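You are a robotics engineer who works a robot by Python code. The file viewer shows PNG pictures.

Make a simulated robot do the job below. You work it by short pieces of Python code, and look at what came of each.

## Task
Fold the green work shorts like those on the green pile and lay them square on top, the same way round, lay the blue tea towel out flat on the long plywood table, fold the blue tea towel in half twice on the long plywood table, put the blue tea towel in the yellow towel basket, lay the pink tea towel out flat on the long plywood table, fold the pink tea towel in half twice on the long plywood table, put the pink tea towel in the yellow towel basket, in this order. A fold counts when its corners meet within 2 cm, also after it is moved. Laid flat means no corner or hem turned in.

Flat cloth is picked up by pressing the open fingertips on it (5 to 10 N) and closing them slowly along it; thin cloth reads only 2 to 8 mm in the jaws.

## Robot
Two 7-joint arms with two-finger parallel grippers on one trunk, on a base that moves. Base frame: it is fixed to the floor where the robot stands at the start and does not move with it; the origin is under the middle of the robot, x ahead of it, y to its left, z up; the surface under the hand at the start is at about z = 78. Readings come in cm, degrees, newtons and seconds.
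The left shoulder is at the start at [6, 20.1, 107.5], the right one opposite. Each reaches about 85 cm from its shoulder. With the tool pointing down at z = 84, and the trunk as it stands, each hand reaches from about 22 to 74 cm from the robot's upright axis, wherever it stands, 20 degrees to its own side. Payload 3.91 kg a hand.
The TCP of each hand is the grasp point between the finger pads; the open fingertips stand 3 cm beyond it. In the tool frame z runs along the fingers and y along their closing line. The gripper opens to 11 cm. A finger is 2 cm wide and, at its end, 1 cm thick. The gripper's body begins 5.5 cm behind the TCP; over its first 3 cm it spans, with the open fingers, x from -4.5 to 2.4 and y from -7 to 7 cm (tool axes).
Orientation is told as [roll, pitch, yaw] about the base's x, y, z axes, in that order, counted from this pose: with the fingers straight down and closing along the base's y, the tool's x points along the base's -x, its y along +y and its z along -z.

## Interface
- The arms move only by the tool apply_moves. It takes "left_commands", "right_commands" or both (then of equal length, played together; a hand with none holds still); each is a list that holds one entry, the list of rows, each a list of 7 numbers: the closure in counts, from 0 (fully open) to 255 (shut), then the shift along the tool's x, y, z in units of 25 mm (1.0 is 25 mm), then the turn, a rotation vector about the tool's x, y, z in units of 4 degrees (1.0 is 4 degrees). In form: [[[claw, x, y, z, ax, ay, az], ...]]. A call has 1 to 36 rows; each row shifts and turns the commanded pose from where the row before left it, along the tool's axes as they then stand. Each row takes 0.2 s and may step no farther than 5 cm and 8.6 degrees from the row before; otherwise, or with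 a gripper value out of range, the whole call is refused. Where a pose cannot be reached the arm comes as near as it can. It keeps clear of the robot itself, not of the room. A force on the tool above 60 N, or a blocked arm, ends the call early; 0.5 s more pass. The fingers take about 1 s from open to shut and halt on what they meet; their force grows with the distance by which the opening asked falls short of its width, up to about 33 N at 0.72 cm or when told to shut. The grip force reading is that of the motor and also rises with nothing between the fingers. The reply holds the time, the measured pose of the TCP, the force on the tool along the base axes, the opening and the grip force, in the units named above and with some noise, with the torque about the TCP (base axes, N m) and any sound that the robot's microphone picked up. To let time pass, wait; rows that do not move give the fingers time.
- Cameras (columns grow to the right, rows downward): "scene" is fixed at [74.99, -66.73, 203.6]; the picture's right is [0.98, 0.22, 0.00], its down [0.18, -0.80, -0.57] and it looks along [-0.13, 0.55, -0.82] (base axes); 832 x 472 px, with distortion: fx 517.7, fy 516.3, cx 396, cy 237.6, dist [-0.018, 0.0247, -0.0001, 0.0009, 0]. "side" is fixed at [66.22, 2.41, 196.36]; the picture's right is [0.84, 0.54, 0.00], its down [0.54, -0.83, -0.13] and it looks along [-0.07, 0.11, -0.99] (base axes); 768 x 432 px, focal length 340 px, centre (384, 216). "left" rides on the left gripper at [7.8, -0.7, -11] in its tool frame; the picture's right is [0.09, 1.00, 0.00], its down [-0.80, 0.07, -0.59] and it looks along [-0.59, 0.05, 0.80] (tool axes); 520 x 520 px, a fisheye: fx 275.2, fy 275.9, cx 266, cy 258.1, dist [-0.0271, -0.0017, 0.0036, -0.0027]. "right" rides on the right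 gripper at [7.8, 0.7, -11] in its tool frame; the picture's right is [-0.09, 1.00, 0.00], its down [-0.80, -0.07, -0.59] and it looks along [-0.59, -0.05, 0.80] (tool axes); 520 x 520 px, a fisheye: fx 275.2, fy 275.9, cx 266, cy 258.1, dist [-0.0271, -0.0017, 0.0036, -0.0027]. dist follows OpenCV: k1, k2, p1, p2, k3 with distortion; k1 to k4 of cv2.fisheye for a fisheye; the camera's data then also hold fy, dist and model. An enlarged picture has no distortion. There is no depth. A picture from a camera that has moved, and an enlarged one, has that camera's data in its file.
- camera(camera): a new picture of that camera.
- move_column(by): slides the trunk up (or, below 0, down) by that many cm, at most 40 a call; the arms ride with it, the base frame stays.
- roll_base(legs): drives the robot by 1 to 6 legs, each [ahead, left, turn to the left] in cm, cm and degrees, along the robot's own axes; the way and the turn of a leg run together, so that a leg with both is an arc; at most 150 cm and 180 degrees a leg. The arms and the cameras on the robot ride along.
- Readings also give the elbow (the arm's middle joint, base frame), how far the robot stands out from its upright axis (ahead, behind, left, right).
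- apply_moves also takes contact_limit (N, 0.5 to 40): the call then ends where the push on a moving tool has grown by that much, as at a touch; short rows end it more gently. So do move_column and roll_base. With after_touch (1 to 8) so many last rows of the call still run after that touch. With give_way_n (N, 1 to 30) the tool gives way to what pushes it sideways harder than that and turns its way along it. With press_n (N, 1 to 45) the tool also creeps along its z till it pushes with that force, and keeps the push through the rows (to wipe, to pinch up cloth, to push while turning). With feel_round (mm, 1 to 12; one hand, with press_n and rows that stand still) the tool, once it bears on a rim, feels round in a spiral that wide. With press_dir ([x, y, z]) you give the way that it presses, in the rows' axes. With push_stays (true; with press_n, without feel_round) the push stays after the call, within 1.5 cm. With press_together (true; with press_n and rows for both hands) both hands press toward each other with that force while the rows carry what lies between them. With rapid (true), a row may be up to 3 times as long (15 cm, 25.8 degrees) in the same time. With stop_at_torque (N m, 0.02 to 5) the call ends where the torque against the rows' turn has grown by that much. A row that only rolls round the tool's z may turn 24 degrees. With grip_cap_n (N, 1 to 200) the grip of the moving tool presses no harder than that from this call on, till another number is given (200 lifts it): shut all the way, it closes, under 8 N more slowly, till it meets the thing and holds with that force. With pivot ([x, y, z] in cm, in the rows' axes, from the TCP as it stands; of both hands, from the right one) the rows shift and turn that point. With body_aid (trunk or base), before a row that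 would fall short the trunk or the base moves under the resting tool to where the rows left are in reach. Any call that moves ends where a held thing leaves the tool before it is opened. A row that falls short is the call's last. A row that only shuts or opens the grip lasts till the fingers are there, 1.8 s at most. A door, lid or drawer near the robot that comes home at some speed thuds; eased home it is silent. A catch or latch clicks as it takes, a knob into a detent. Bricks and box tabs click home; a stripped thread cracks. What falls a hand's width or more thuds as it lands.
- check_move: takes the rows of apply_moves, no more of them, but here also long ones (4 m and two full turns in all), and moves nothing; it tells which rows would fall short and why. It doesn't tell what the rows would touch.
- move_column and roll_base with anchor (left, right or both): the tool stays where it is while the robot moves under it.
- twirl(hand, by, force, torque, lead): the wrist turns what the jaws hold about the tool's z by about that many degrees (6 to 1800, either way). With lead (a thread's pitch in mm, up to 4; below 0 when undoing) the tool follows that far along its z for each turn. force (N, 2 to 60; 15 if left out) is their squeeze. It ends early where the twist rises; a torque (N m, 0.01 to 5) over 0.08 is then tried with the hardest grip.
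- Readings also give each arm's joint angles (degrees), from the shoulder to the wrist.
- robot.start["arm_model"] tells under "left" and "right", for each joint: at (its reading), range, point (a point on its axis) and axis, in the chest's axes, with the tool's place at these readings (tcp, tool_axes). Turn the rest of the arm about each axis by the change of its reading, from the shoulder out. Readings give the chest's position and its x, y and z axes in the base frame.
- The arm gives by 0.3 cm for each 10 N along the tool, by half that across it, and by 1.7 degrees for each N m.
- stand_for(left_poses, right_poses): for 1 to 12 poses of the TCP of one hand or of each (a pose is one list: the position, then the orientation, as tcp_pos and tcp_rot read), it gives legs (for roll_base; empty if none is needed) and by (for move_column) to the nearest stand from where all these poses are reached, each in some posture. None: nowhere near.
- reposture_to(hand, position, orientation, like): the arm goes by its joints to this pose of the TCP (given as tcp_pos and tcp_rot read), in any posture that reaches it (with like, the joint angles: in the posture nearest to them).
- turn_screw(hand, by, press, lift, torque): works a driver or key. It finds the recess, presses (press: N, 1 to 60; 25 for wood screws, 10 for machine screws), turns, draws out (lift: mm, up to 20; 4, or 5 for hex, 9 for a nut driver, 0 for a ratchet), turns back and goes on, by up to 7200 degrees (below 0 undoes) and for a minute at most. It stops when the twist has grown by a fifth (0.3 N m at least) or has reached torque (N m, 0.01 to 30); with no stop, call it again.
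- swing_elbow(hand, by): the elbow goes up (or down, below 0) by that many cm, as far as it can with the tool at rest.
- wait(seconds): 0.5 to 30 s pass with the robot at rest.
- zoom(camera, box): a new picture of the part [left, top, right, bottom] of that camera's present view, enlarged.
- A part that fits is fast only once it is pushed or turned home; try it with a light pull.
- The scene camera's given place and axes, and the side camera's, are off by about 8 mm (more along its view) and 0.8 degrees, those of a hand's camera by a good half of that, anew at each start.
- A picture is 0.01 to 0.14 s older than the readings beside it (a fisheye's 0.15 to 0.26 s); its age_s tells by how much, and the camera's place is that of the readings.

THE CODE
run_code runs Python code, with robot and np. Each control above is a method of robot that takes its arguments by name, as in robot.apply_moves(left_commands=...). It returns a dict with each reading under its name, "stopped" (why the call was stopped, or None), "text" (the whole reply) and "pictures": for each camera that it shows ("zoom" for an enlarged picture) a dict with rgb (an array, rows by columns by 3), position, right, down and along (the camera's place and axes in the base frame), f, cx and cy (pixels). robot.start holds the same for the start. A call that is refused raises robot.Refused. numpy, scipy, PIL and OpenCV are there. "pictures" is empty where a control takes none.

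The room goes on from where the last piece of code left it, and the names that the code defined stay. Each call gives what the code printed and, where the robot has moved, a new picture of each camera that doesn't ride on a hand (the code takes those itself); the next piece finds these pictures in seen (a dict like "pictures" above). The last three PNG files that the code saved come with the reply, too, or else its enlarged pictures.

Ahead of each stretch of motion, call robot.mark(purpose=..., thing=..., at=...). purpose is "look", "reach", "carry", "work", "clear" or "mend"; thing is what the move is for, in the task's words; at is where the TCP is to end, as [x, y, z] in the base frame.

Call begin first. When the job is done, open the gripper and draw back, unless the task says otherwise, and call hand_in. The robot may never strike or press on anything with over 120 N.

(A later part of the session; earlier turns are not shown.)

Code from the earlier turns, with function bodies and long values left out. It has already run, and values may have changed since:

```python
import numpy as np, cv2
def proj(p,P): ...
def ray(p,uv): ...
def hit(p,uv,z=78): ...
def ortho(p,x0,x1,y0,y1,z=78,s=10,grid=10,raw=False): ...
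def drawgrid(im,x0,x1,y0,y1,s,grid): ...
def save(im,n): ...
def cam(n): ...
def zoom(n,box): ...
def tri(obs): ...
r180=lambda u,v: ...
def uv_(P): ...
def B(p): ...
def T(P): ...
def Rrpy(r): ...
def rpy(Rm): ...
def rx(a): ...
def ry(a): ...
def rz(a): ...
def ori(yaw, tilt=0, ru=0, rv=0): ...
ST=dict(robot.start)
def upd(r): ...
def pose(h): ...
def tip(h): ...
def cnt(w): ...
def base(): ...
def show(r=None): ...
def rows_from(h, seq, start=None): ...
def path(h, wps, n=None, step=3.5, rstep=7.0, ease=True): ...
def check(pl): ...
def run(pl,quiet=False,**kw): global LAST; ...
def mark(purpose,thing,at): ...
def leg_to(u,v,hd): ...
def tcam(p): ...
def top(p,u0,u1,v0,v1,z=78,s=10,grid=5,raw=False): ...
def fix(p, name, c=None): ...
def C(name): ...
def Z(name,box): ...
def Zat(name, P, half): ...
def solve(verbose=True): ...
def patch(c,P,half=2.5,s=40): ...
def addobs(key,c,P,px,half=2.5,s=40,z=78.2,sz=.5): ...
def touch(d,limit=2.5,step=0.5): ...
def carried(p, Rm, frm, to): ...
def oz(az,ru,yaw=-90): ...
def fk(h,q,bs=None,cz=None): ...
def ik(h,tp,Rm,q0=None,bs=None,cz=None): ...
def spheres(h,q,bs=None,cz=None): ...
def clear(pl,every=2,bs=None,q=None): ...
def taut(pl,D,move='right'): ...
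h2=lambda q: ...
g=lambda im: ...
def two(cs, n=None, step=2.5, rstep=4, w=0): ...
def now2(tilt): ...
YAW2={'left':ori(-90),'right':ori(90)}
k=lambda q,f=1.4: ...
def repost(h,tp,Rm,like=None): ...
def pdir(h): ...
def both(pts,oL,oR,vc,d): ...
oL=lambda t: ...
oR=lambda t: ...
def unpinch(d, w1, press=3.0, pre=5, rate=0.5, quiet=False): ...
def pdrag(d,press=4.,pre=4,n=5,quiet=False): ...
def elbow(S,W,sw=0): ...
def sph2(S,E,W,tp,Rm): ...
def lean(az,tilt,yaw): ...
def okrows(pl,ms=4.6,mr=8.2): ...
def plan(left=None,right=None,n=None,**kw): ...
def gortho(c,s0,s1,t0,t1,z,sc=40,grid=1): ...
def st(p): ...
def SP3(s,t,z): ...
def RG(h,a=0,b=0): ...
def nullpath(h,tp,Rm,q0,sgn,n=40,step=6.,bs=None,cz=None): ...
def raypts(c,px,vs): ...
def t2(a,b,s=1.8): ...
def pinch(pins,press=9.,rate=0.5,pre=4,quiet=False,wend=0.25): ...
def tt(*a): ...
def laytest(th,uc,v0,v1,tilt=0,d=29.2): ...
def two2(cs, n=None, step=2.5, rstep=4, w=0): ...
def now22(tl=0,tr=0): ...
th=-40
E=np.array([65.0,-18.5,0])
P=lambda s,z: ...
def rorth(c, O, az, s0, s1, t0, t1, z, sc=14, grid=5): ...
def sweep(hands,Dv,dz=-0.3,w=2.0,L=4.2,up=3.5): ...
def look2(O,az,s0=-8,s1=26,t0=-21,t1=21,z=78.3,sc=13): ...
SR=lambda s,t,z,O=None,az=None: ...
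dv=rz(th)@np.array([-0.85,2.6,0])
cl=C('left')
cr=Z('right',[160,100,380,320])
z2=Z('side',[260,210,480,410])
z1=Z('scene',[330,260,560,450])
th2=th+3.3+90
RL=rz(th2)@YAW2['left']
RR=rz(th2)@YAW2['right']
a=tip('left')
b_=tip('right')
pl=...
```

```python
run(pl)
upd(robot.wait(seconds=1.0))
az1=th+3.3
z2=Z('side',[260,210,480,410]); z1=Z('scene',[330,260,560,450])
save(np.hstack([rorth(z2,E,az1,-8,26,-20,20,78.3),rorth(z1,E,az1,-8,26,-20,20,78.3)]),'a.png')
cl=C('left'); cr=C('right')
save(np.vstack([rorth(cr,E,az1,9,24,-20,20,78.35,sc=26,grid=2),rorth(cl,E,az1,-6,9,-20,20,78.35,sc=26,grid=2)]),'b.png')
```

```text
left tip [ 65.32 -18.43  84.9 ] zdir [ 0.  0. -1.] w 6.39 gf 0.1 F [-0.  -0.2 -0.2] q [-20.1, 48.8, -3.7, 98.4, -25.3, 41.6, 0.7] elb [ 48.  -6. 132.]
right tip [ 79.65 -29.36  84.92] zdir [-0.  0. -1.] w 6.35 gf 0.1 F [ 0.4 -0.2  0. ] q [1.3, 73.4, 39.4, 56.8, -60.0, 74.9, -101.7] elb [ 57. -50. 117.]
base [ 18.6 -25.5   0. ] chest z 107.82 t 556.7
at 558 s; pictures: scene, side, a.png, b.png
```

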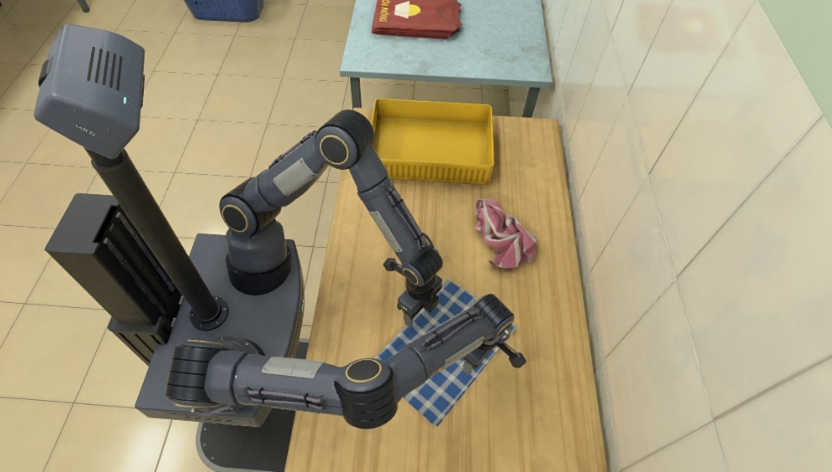

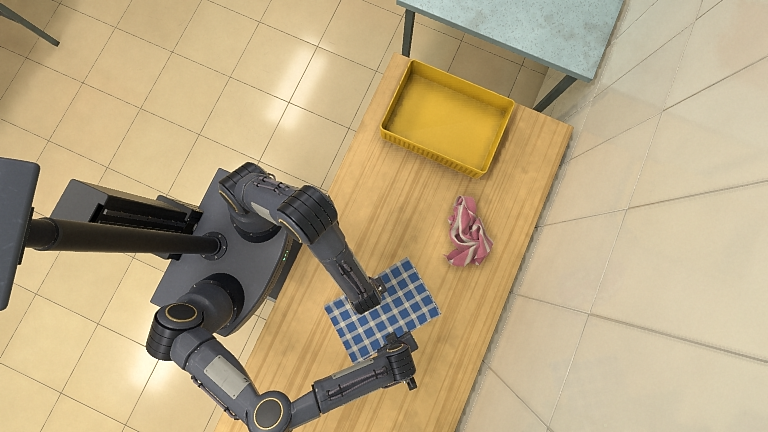

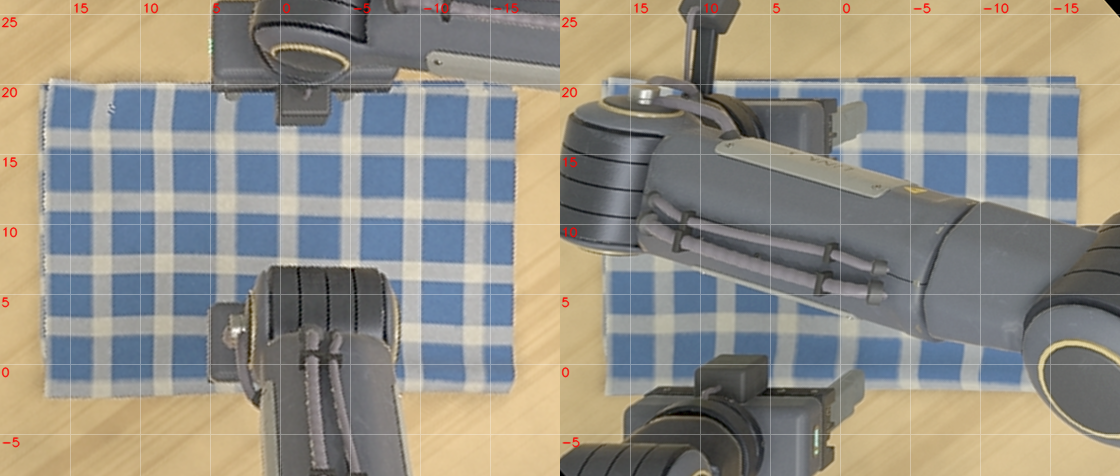

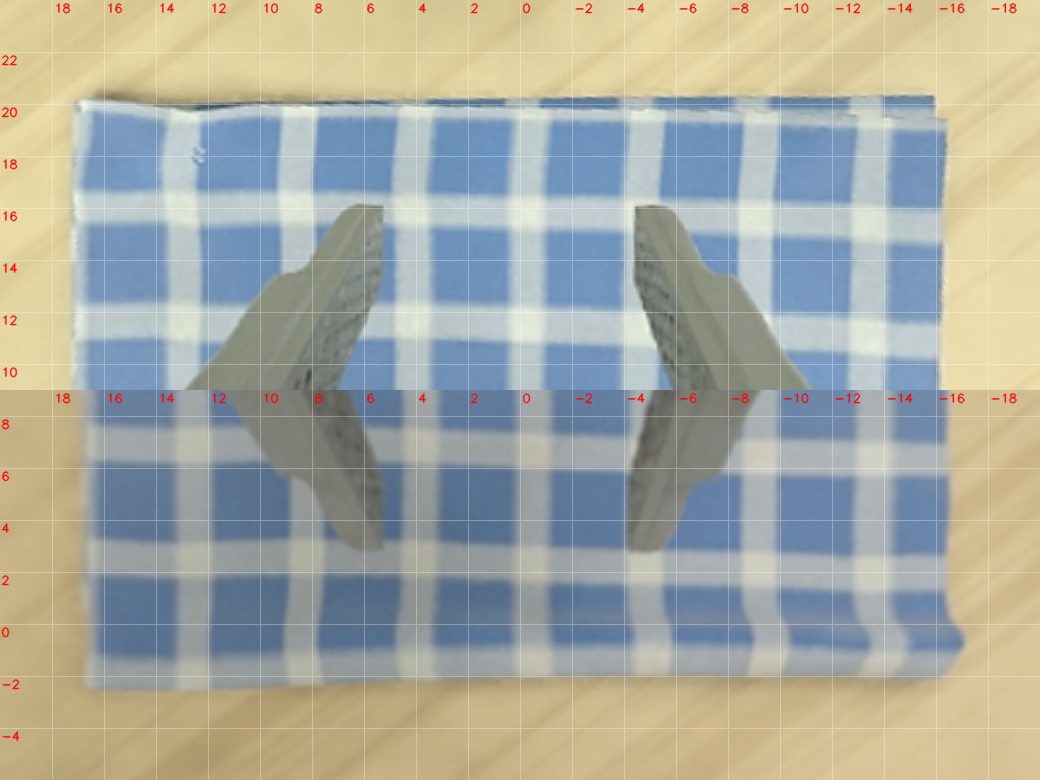

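```python
mark('work','blue tea towel',SR(9.2,0,78.4,az=az1))
pL=SR(0.4,-0.05,0,az=az1); pR=SR(17.9,0.15,0,az=az1); up=lambda z: np.array([0,0,z])
pl=plan(left=[(pL+up(79.1),RL,6.4)],right=[(pR+up(79.1),RR,6.4)],step=1.4); run(pl,quiet=True)
touch({'left':pL+up(78.0),'right':pR+up(78.0)},limit=2.5,step=0.3)
pinch({'left':None,'right':None},press=10.,rate=0.5,pre=4)
zl=Z('left',[170,150,370,350]); zr=Z('right',[170,130,370,330])
save(np.hstack([g(zl['rgb']),g(zr['rgb'])]),'c.png')
z2=Z('side',[260,210,480,410]); z1=Z('scene',[330,260,560,450])
save(np.hstack([rorth(z2,E,az1,-8,26,-20,20,78.3),rorth(z1,E,az1,-8,26,-20,20,78.3)]),'a.png')
cl=C('left'); cr=C('right')
save(np.vstack([rorth(cr,E,az1,12,24,-18,18,78.35,sc=28,grid=2),rorth(cl,E,az1,-6,6,-18,18,78.35,sc=28,grid=2)]),'b.png')
```

```text
STOPPED: stopped in row 4 (left hand): the force on the tool changed by as much as was asked; the commanded pose now lies on the row's line, as far along as the tool got
left tip [ 65.31 -18.84  78.28] zdir [-0.01  0.   -1.  ] w 6.39 gf 0.0 F [ 0.1 -0.1  0.8] q [-18.9, 58.3, -5.5, 96.5, -26.6, 34.1, 2.4] elb [ 52.  -8. 128.]
right tip [ 79.47 -29.06  78.35] zdir [ 0.  0. -1.] w 6.32 gf 0.1 F [ 0.5 -0.3  0.6] q [2.6, 79.7, 37.6, 56.5, -63.8, 68.9, -100.1] elb [ 58. -49. 113.]
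base [ 18.6 -25.5   0. ] chest z 107.9 t 560.9
left tip [ 65.43 -18.86  78.23] zdir [-0.   -0.01 -1.  ] w 0.47 gf 3.7 F [ 0.2 -0.6  9.4] q [-18.5, 58.4, -5.4, 96.2, -26.5, 33.9, 2.0] elb [ 52.  -8. 128.]
right tip [ 79.56 -28.96  78.53] zdir [ 0.01  0.01 -1.  ] w 0.78 gf 28.4 F [-0.2  1.1  9.4] q [2.4, 79.5, 37.2, 56.3, -63.3, 68.5, -100.2] elb [ 58. -49. 113.]
base [ 18.6 -25.5   0. ] chest z 107.9 t 572.4
at 572 s; pictures: scene, side, c.png, a.png, b.png
```

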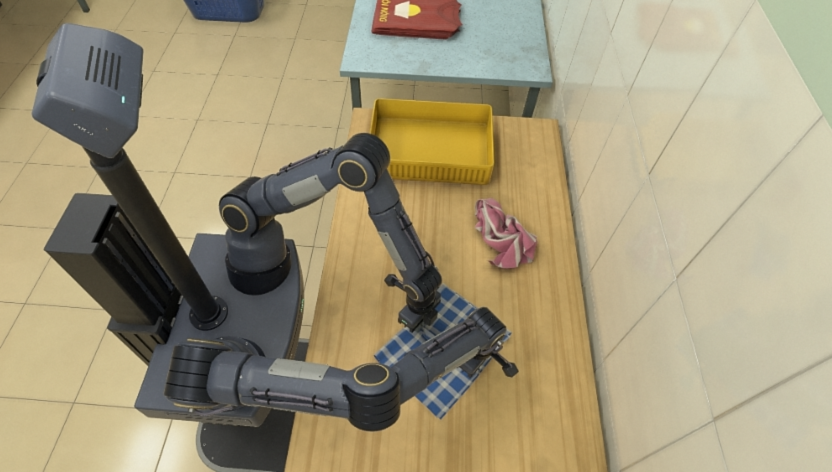

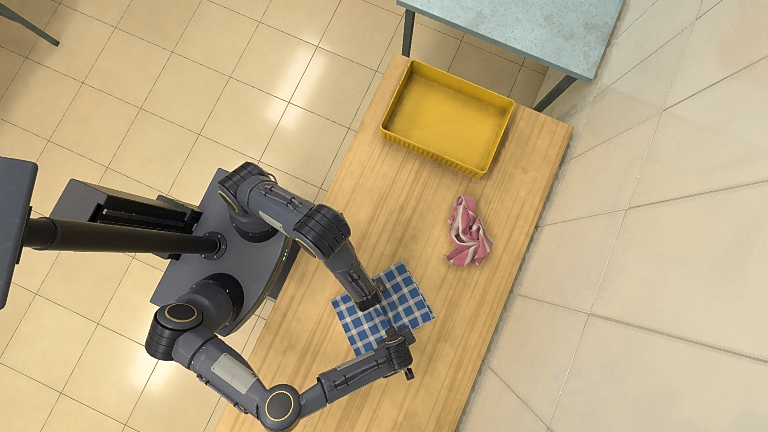

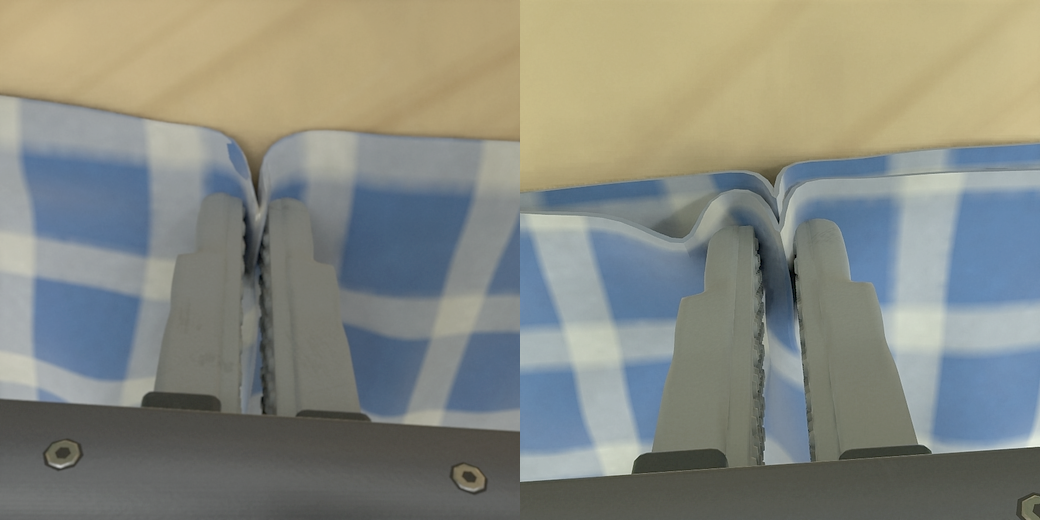

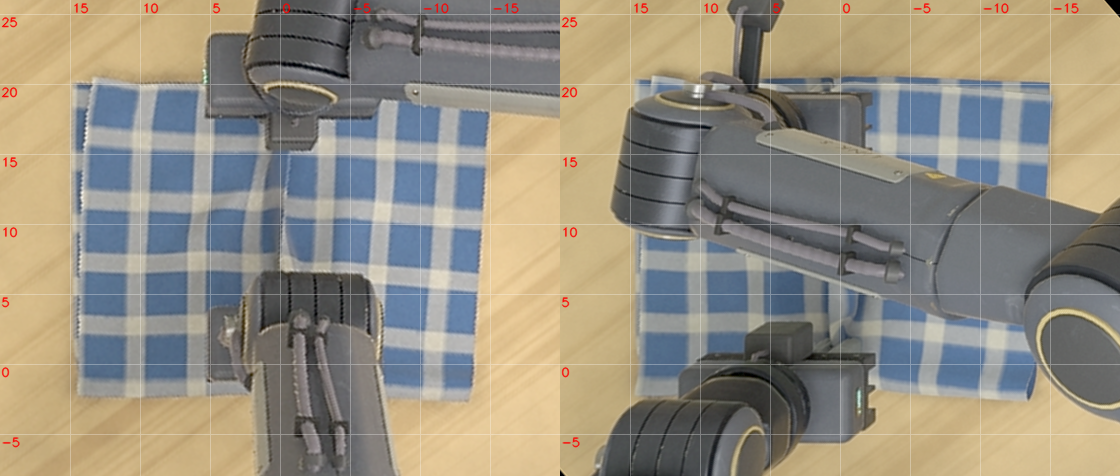

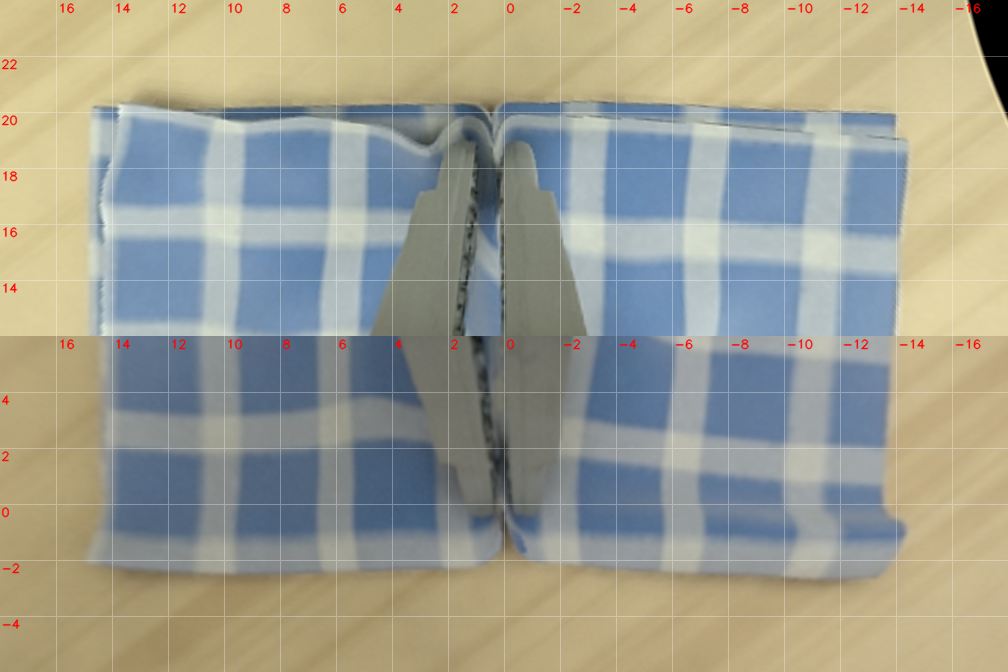

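```python
mark('work','blue tea towel',(60.5,-25.5,79.8))
c0,a0,_,d2=now2(0); print(c0,a0,d2)
pl=two2([now22(),(np.array([c0[0],c0[1],85.5]),a0,0,0,d2)],step=1.2); run(pl)
zl=Z('left',[170,130,370,330]); zr=Z('right',[170,110,370,310])
save(np.hstack([g(zl['rgb']),g(zr['rgb'])]),'c.png')
cl=C('left'); cr=C('right')
save(np.hstack([g(cl['rgb']),g(cr['rgb'])]),'b.png')
```

```text
[ 72.49354309 -23.90744257  78.38013936] 54.4407557383683 17.36434248080324
left tip [ 65.33 -18.86  85.12] zdir [-0.    0.01 -1.  ] w 0.31 gf 33.1 F [-0.3 -0.4 -0.4] q [-21.1, 49.2, -4.2, 97.6, -24.3, 42.5, 2.1] elb [ 48.  -6. 132.]
right tip [ 79.46 -29.08  85.01] zdir [-0.01 -0.01 -1.  ] w 0.43 gf 32.9 F [-0.2 -0.2 -0.3] q [0.6, 73.5, 38.8, 56.5, -59.5, 75.3, -102.8] elb [ 57. -49. 117.]
base [ 18.6 -25.5   0. ] chest z 107.91 t 574.4
at 574 s; pictures: scene, side, c.png, b.png
```

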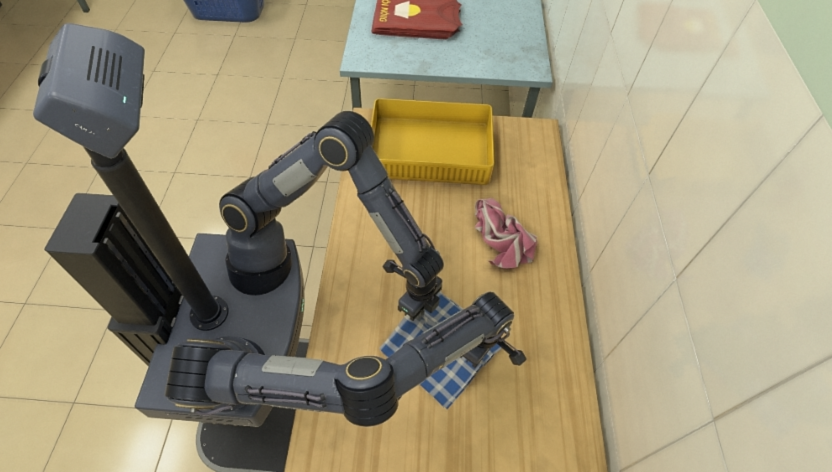

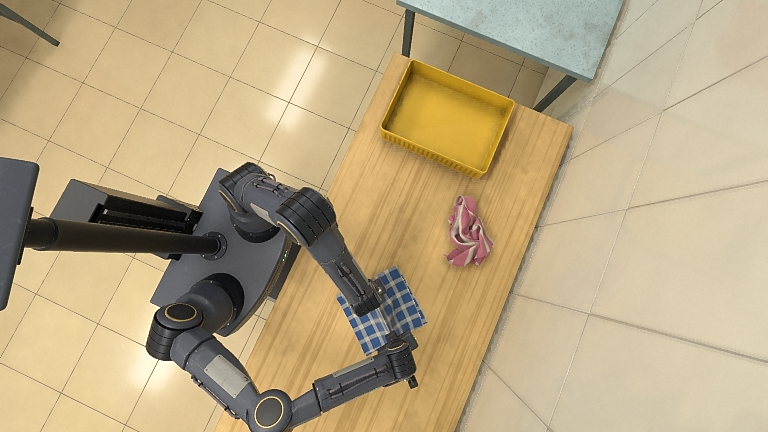

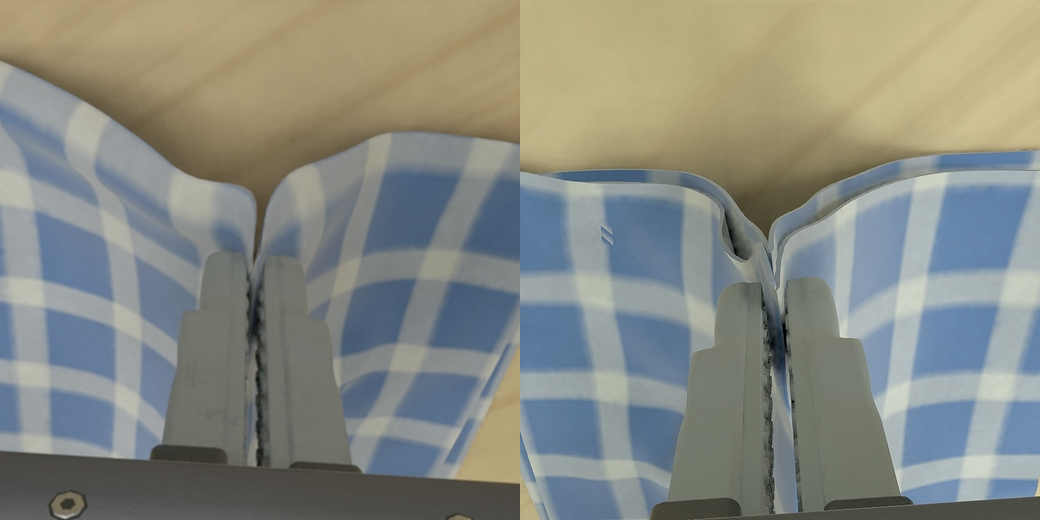

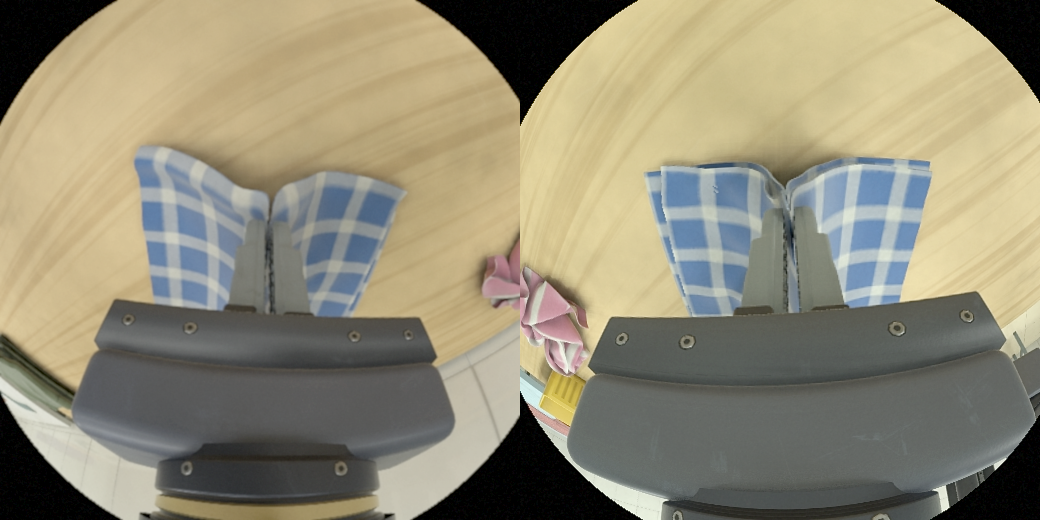

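```python
d2=17.6
cs=[now22(),((72.7,-24.0,93.5),52,0,0,d2),((75.5,-24.7,96.3),28,2,2,d2),((80.5,-25.5,95.5),0,6,6,d2)]
pl=two2(cs,step=1.8,rstep=4); print(check(pl)['text'][:200]); clear(pl,4); run(pl)
zl=Z('left',[150,80,390,320]); zr=Z('right',[150,60,390,300])
save(np.hstack([g(zl['rgb']),g(zr['rgb'])]),'c.png')
zz=Zat('scene',np.array([80,-25.5,88]),110); save(g(zz['rgb']),'a.png')
zz=Zat('side',np.array([80,-25.5,88]),90); save(g(zz['rgb']),'b.png')
```

```text
20 rows: every row is in reach
every row is in reach
row, arm-arm gap, ik err [(0, 5.5, 0.0), (4, 5.6, 0.0), (8, 5.6, 0.0), (12, 5.6, 0.0), (16, 5.6, 0.0), (19, 5.6, 0.0)]
{'left': array([-11.,  54.,   9.,  61., -31.,  67., -62.]), 'right': array([  1.,  58.,  35.,  61., -52.,  75., -53.])}
left tip [ 80.49 -16.74  95.43] zdir [ 0.1  -0.   -0.99] w 0.28 gf 32.7 F [-0.4 -1.  -0.2] q [-10.5, 53.8, 9.6, 62.6, -31.2, 66.9, -61.8] elb [ 51.  -3. 128.]
right tip [ 80.5  -34.31  95.51] zdir [ 0.11  0.   -0.99] w 0.43 gf 33.2 F [ 0.1  1.3 -0.2] q [2.1, 57.5, 35.6, 63.2, -53.0, 74.6, -52.3] elb [ 53. -53. 125.]
base [ 18.6 -25.5   0. ] chest z 107.94 t 579.0
at 581 s; pictures: scene, side, c.png, a.png, b.png
```

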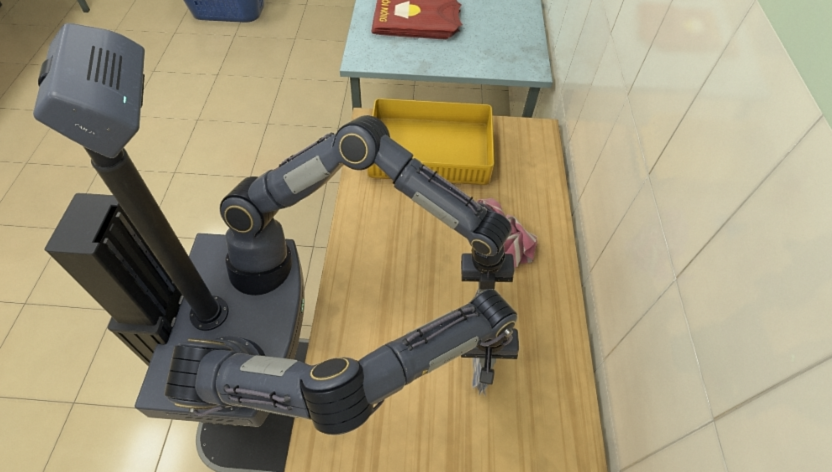

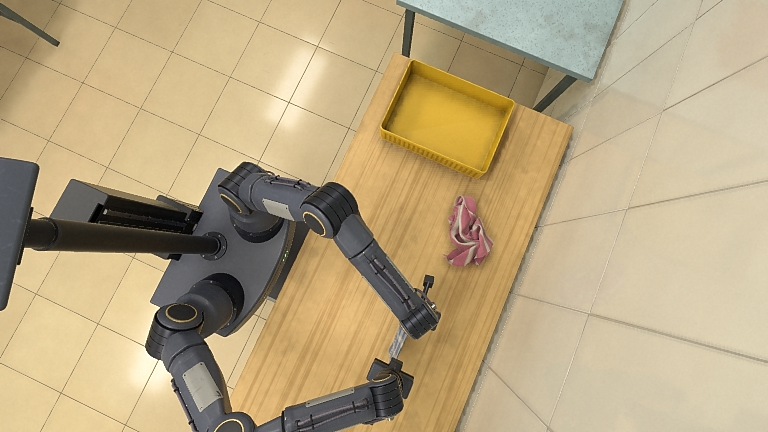

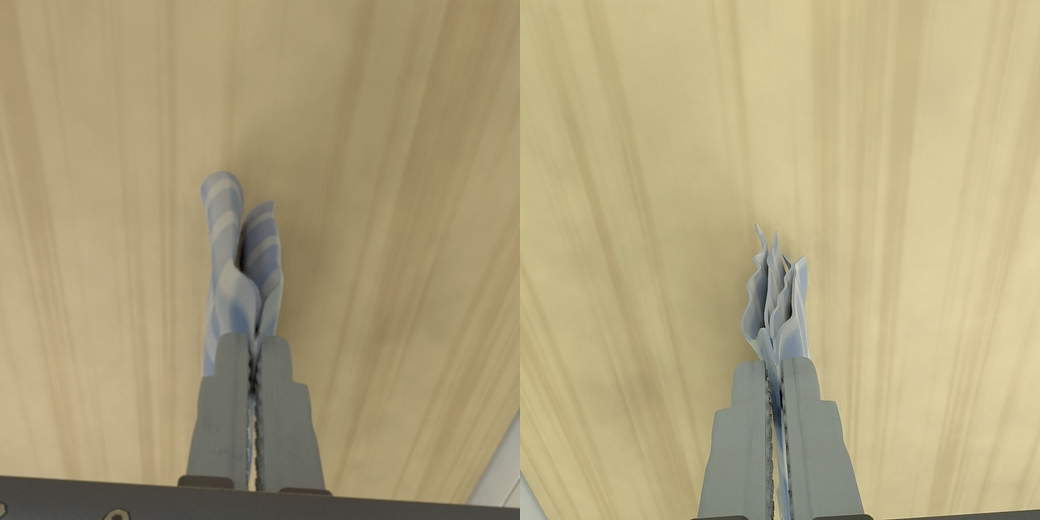

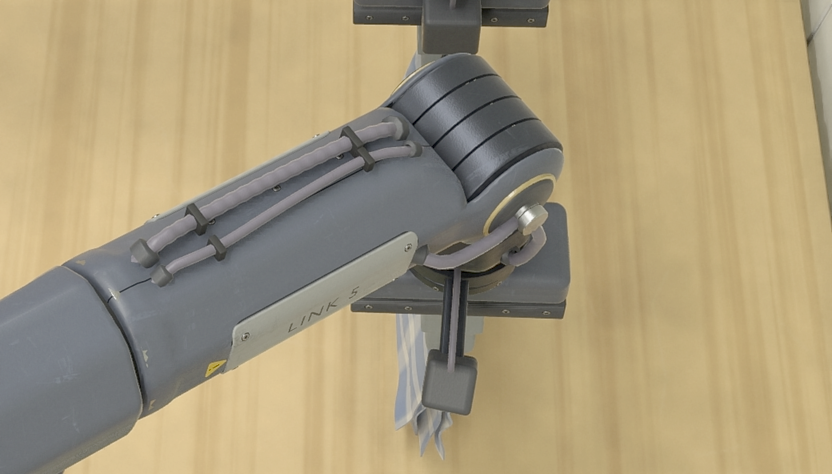

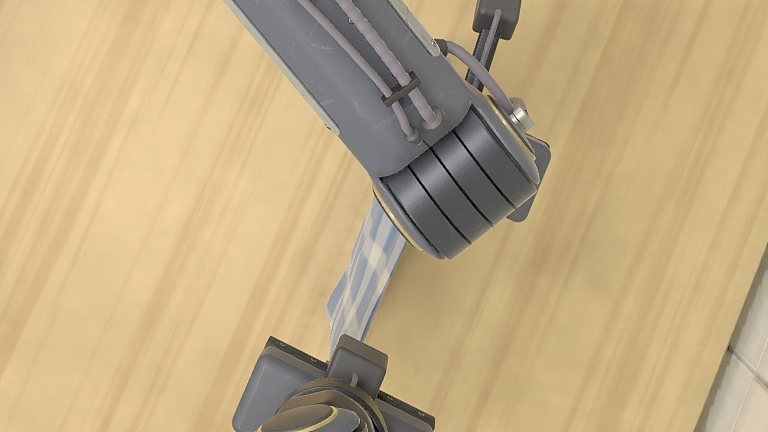

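```python
d2=17.35
cs=[now22(6,6),((77.0,-25.5,91.8),0,5,5,d2),((69,-25.5,85.8),0,2,2,d2),((60.5,-25.5,79.8),0,0,0,d2)]
pl=two2(cs,step=1.5,rstep=3); print(check(pl)['text'][:200]); run(pl)
E2=np.array([60.5,-25.5,0])
z2=Zat('side',np.array([67,-25.5,78.5]),95); z1=Zat('scene',np.array([67,-25.5,78.5]),110)
save(np.hstack([rorth(z2,E2,0,-5,19,-14,14,78.5,sc=20,grid=2),rorth(z1,E2,0,-5,19,-14,14,78.5,sc=20,grid=2)]),'a.png')
cl=C('left'); cr=C('right')
save(np.hstack([rorth(cl,E2,0,-4,18,2,16,78.5,sc=34,grid=2),rorth(cr,E2,0,-4,18,-16,-2,78.5,sc=34,grid=2)]),'b.png')
zl=Z('left',[240,90,500,350]); zr=Z('right',[30,80,290,340])
save(np.hstack([g(zl['rgb']),g(zr['rgb'])]),'c.png')
```

```text
20 rows: every row is in reach
every row is in reach
left tip [ 60.56 -16.75  79.78] zdir [ 0.  0. -1.] w 0.28 gf 33.3 F [ 0.4 -1.  -0.2] q [-14.6, 51.4, -0.1, 108.9, -40.2, 31.0, -38.8] elb [ 50.  -4. 130.]
right tip [ 60.53 -34.16  79.81] zdir [ 0. -0. -1.] w 0.43 gf 33.0 F [0.7 0.1 0.6] q [6.8, 55.4, 26.8, 109.0, -66.5, 46.5, -21.1] elb [ 52. -55. 125.]
base [ 18.6 -25.5   0. ] chest z 107.99 t 585.5
at 585 s; pictures: scene, side, a.png, b.png, c.png
```

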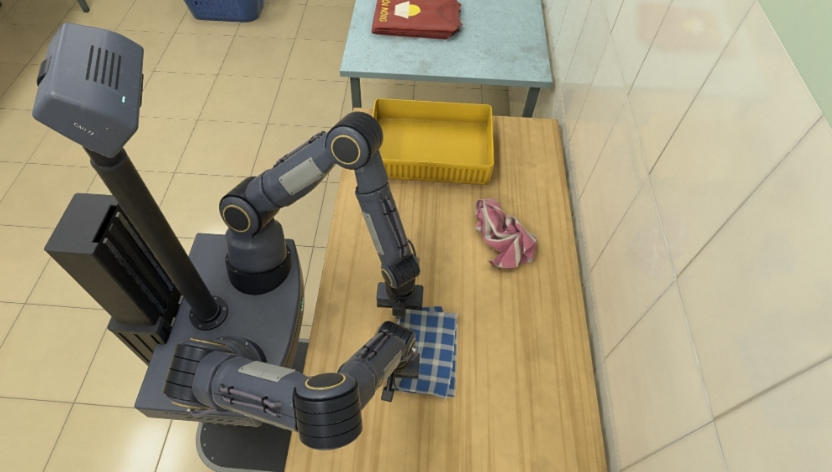

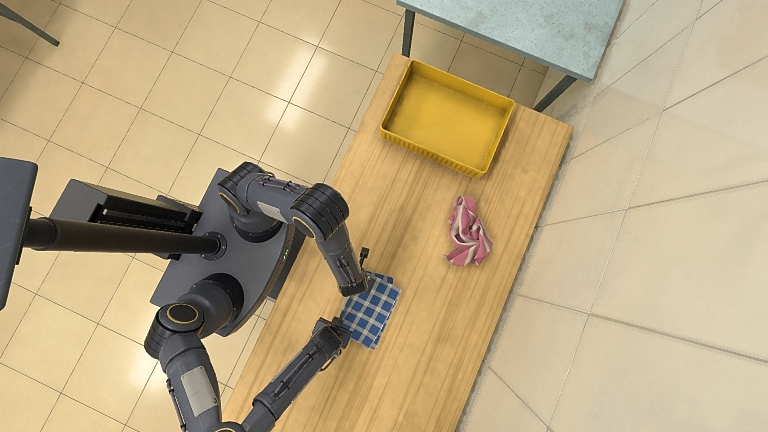

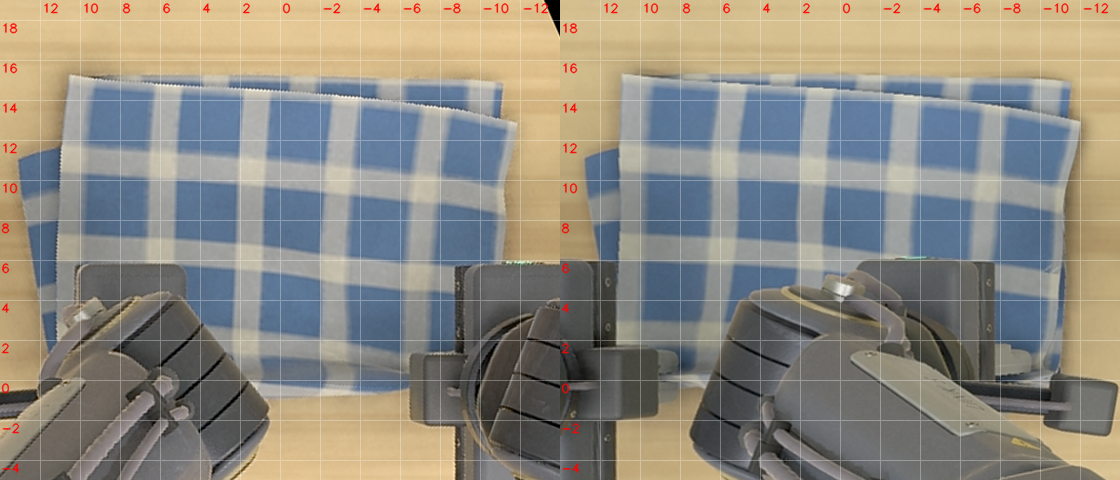

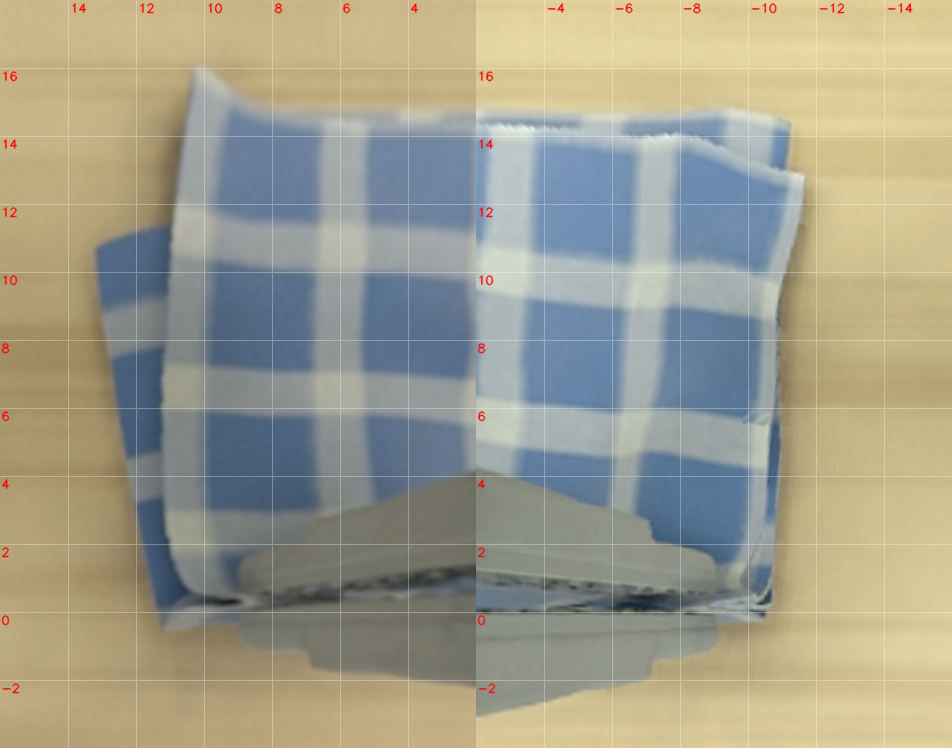

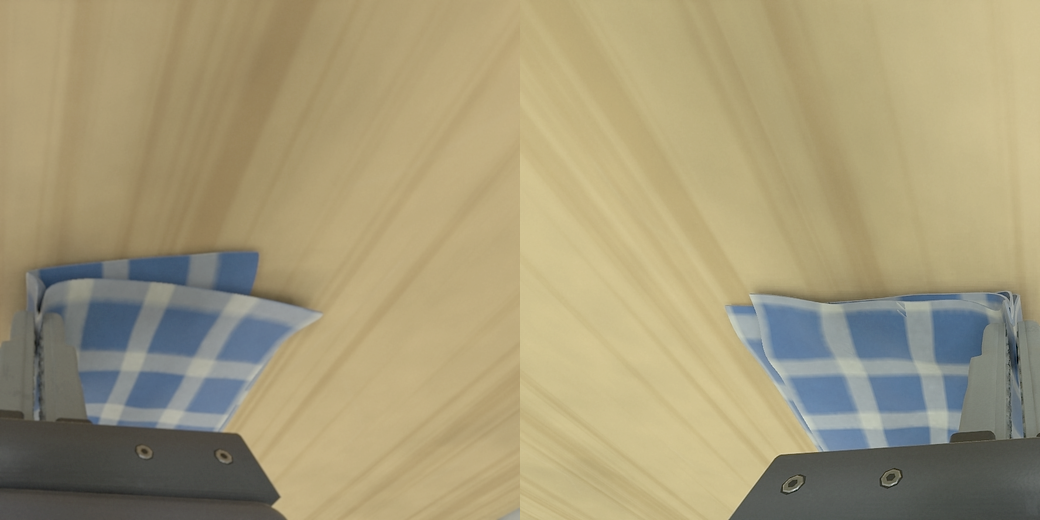

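```python
cs=[now22(0,0),((58.8,-25.5,79.2),0,13,13,d2),((56.8,-25.5,78.85),0,26,26,d2)]
pl=two2(cs,step=0.8,rstep=3); print(check(pl)['text'][:200]); clear(pl,4); run(pl,contact_limit=4)
def lookE(O,s0=-5,s1=19,z=78.5,az=0):
    cen=np.array([O[0],O[1],z])+rz(az)@np.array([7,0,0])
    z2=Zat('side',cen,95); z1=Zat('scene',cen,110)
    save(np.hstack([rorth(z2,O,az,s0,s1,-14,14,z,sc=20,grid=2),rorth(z1,O,az,s0,s1,-14,14,z,sc=20,grid=2)]),'a.png')
    cl=C('left'); cr=C('right')
    save(np.hstack([rorth(cl,O,az,s0,s1,2,16,z,sc=32,grid=2),rorth(cr,O,az,s0,s1,-16,-2,z,sc=32,grid=2)]),'b.png')
    return cl,cr
E2=np.array([56.8,-25.5,0]); cl,cr=lookE(E2)
zl=Z('left',[220,90,520,390]); zr=Z('right',[0,80,300,380])
save(np.hstack([g(zl['rgb']),g(zr['rgb'])]),'c.png')
```

```text
11 rows: every row is in reach
every row is in reach
row, arm-arm gap, ik err [(0, 5.4, 0.0), (4, 5.4, 0.0), (8, 5.3, 0.0), (10, 5.3, 0.0)]
{'left': array([-61.,  70., -42., 133., -19., -23., -31.]), 'right': array([   7.,   61.,   28.,  133., -127.,   57.,   38.])}
STOPPED: stopped in row 5 (right hand): the force on the tool changed by as much as was asked; the commanded pose now lies on the row's line, as far along as the tool got
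left tip [ 59.67 -16.9   79.5 ] zdir [ 0.13  0.   -0.99] w 0.28 gf 32.7 F [ 0.1 -0.2  0.4] q [-25.0, 51.1, -10.5, 116.2, -48.2, 18.0, -26.5] elb [ 48.  -8. 132.]
right tip [ 59.74 -34.21  79.6 ] zdir [ 0.13 -0.   -0.99] w 0.43 gf 32.7 F [0.4 0.  2. ] q [2.1, 52.6, 21.1, 116.6, -79.7, 38.4, -5.5] elb [ 51. -53. 127.]
base [ 18.6 -25.5   0. ] chest z 107.99 t 587.1
at 587 s; pictures: scene, side, a.png, b.png, c.png
```

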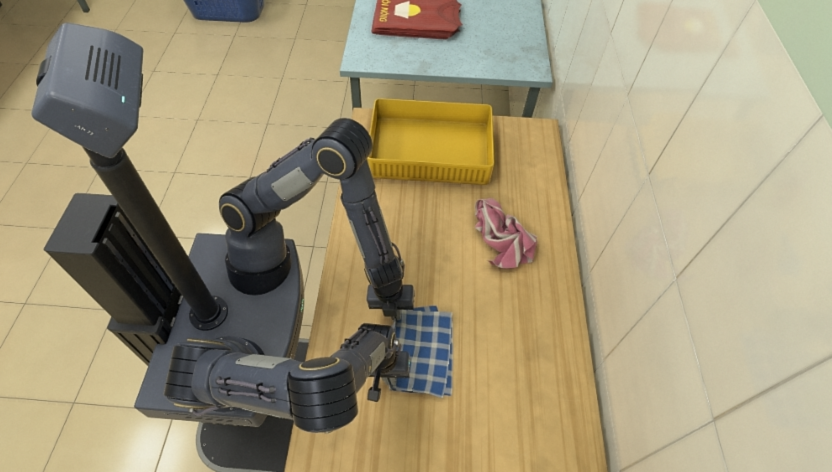

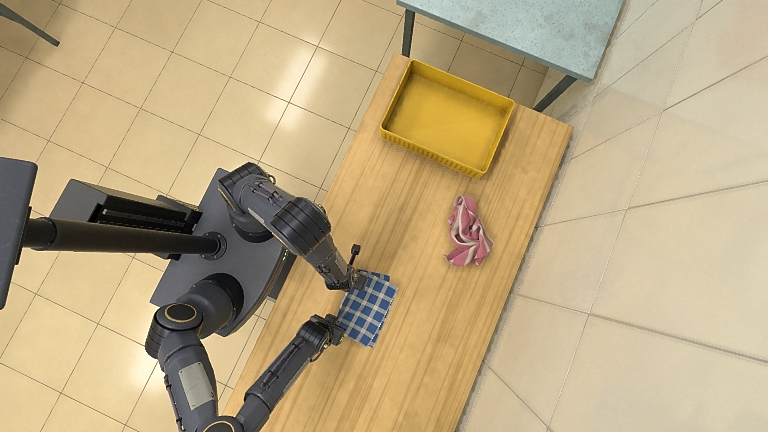

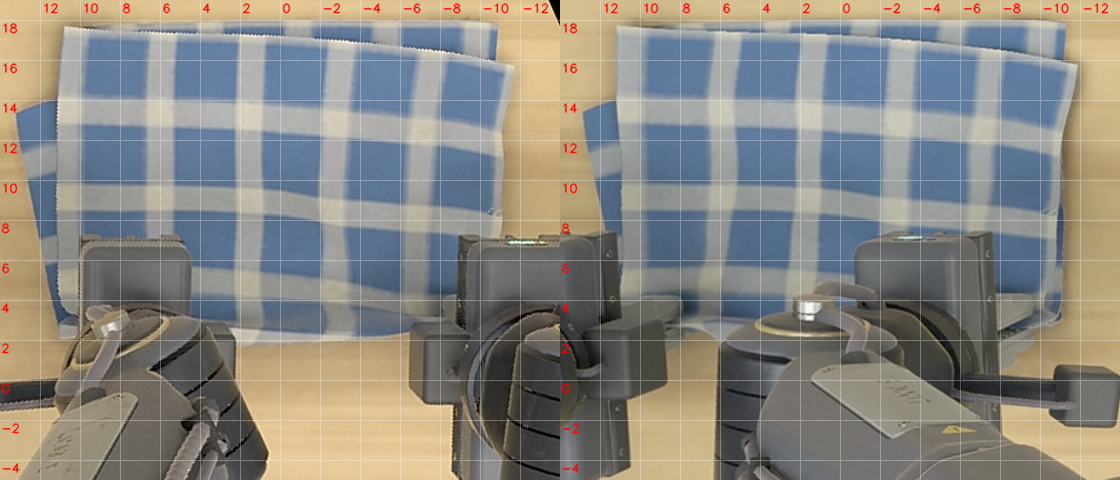

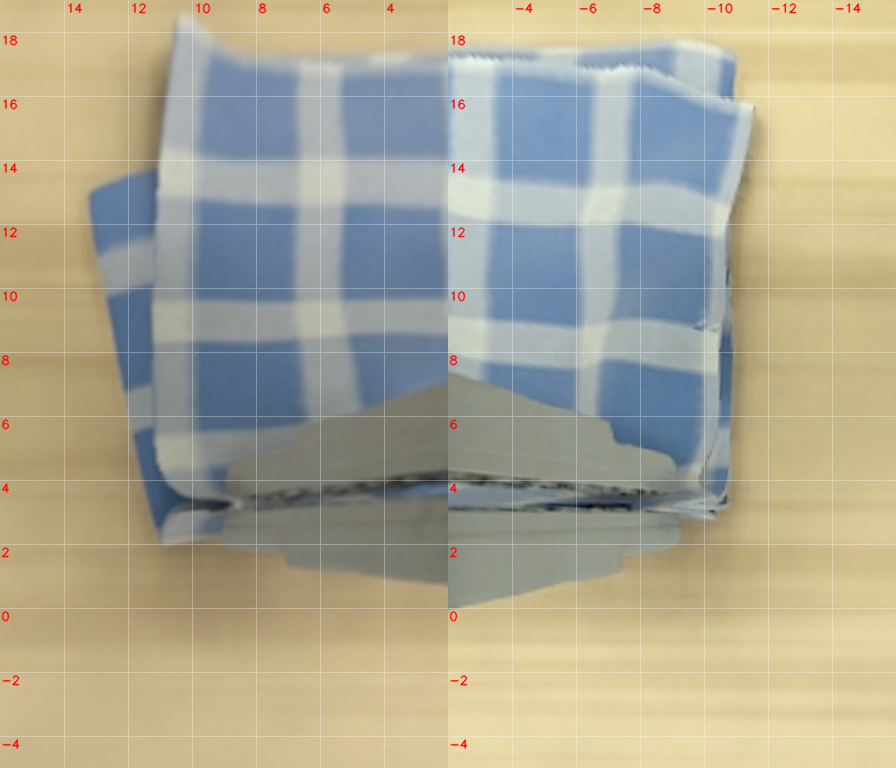

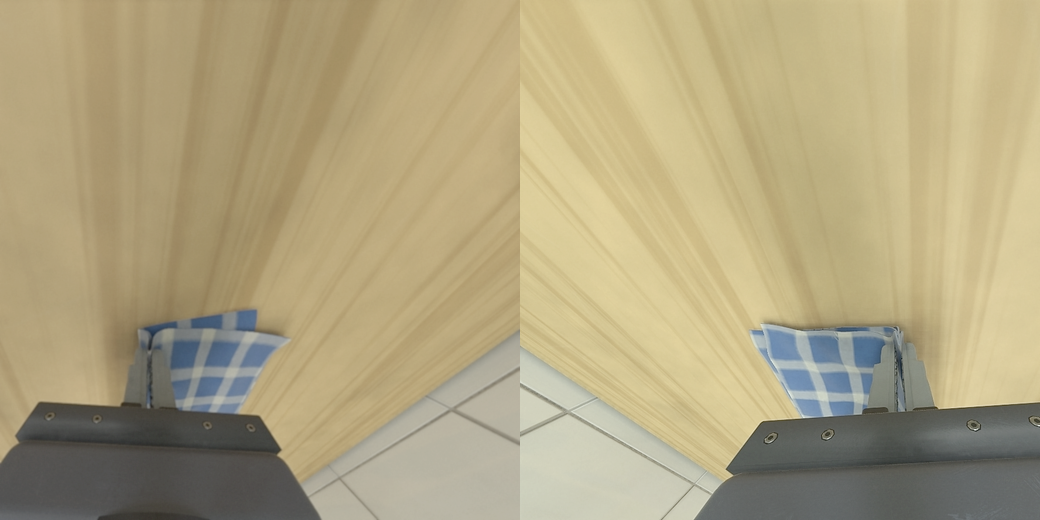

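```python
for back in (14,20,26):
    bs=np.array([18.6-back,-25.5,0])
    q={h:np.array(ST[h+'_joint angles']) for h in('left','right')}
    for bb in np.linspace(0,back,6)[1:]:
        for h in q: q[h],e=ik(h,tip(h),pose(h)[1],q[h],np.array([18.6-bb,-25.5,0]))
    print(back,{h:np.round(q[h]) for h in q})
    cs=[now22(7.5,7.5),((58.8,-25.5,80.6),0,22,22,d2),((56.5,-25.5,80.0),0,40,40,d2)]
    p=two2(cs,step=0.8,rstep=3); clear(p,3,bs=bs,q=q)
```

```text
14 {'left': array([-10.,  60.,   2.,  85., -40.,  38., -48.]), 'right': array([  6.,  64.,  27.,  85., -66.,  50., -34.])}
row, arm-arm gap, ik err [(0, 5.3, 0.0), (3, 5.3, 0.0), (6, 5.4, 0.0), (9, 5.3, 0.0), (12, 5.3, 0.0)]
{'left': array([-56.,  78., -50., 116., -17., -26., -31.]), 'right': array([   9.,   63.,   26.,  116., -137.,   54.,   33.])}
20 {'left': array([ -7.,  67.,   5.,  69., -37.,  46., -56.]), 'right': array([  6.,  70.,  29.,  69., -63.,  56., -45.])}
row, arm-arm gap, ik err [(0, 5.3, 0.0), (3, 5.3, 0.0), (6, 5.4, 0.0), (9, 5.3, 0.0), (12, 5.3, 0.0)]
{'left': array([-48.,  76., -48., 104., -22., -19., -32.]), 'right': array([   9.,   65.,   26.,  104., -131.,   47.,   23.])}
26 {'left': array([ -6.,  76.,   8.,  47., -35.,  57., -65.]), 'right': array([  3.,  79.,  32.,  47., -60.,  64., -57.])}
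row, arm-arm gap, ik err [(0, 5.3, 0.0), (3, 5.3, 0.0), (6, 5.4, 0.0), (9, 5.4, 0.0), (12, 5.3, 0.0)]
{'left': array([-39.,  75., -42.,  91., -29., -10., -33.]), 'right': array([   7.,   67.,   24.,   91., -123.,   40.,   12.])}
at 587 s; pictures: none, as the robot has not moved
```

```python
mark('work','blue tea towel',(56.5,-25.5,79.6))
r=upd(robot.roll_base(legs=[[-20,0,0]],anchor='both')); show(r)
r=upd(robot.swing_elbow(hand='left',by=-6)); show(r)
cs=[now22(7.5,7.5),((58.8,-25.5,80.5),0,22,22,d2),((56.5,-25.5,79.9),0,40,40,d2)]
pl=two2(cs,step=0.8,rstep=3); print(check(pl)['text'][:200]); q=clear(pl,3)
```

```text
left tip [ 59.82 -16.85  79.42] zdir [ 0.14  0.   -0.99] w 0.28 gf 32.8 F [-0.3 -0.7 -0.1] q [-7.2, 66.1, 5.2, 70.5, -38.5, 44.7, -54.3] elb [ 35.  -4. 122.]
right tip [ 59.94 -34.22  79.49] zdir [ 0.14 -0.   -0.99] w 0.43 gf 32.8 F [-0.2  0.   2.4] q [5.4, 69.3, 27.7, 70.2, -61.9, 54.8, -44.2] elb [ 36. -52. 118.]
base [ -1.4 -25.3   0.2] chest z 108.0 t 591.9
left tip [ 59.85 -16.82  79.46] zdir [ 0.15  0.   -0.99] w 0.28 gf 33.3 F [-0.3 -0.6  0.1] q [8.9, 71.6, 35.6, 70.6, -70.1, 58.9, -41.4] elb [ 36.   3. 116.]
right tip [ 59.94 -34.21  79.56] zdir [ 0.14 -0.   -0.99] w 0.43 gf 33.5 F [-0.2  0.3  1.1] q [5.4, 69.1, 27.8, 70.3, -61.8, 54.9, -44.2] elb [ 36. -52. 118.]
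base [ -1.4 -25.3   0.2] chest z 107.9 t 593.1
13 rows: every row is in reach
every row is in reach
row, arm-arm gap, ik err [(0, 5.4, 0.0), (3, 5.4, 0.0), (6, 5.3, 0.0), (9, 5.3, 0.0), (12, 5.3, 0.0)]
{'left': array([  14.,   67.,   32.,  104., -132.,   51.,   18.]), 'right': array([   9.,   64.,   25.,  104., -131.,   46.,   24.])}
at 593 s; pictures: scene, side
```

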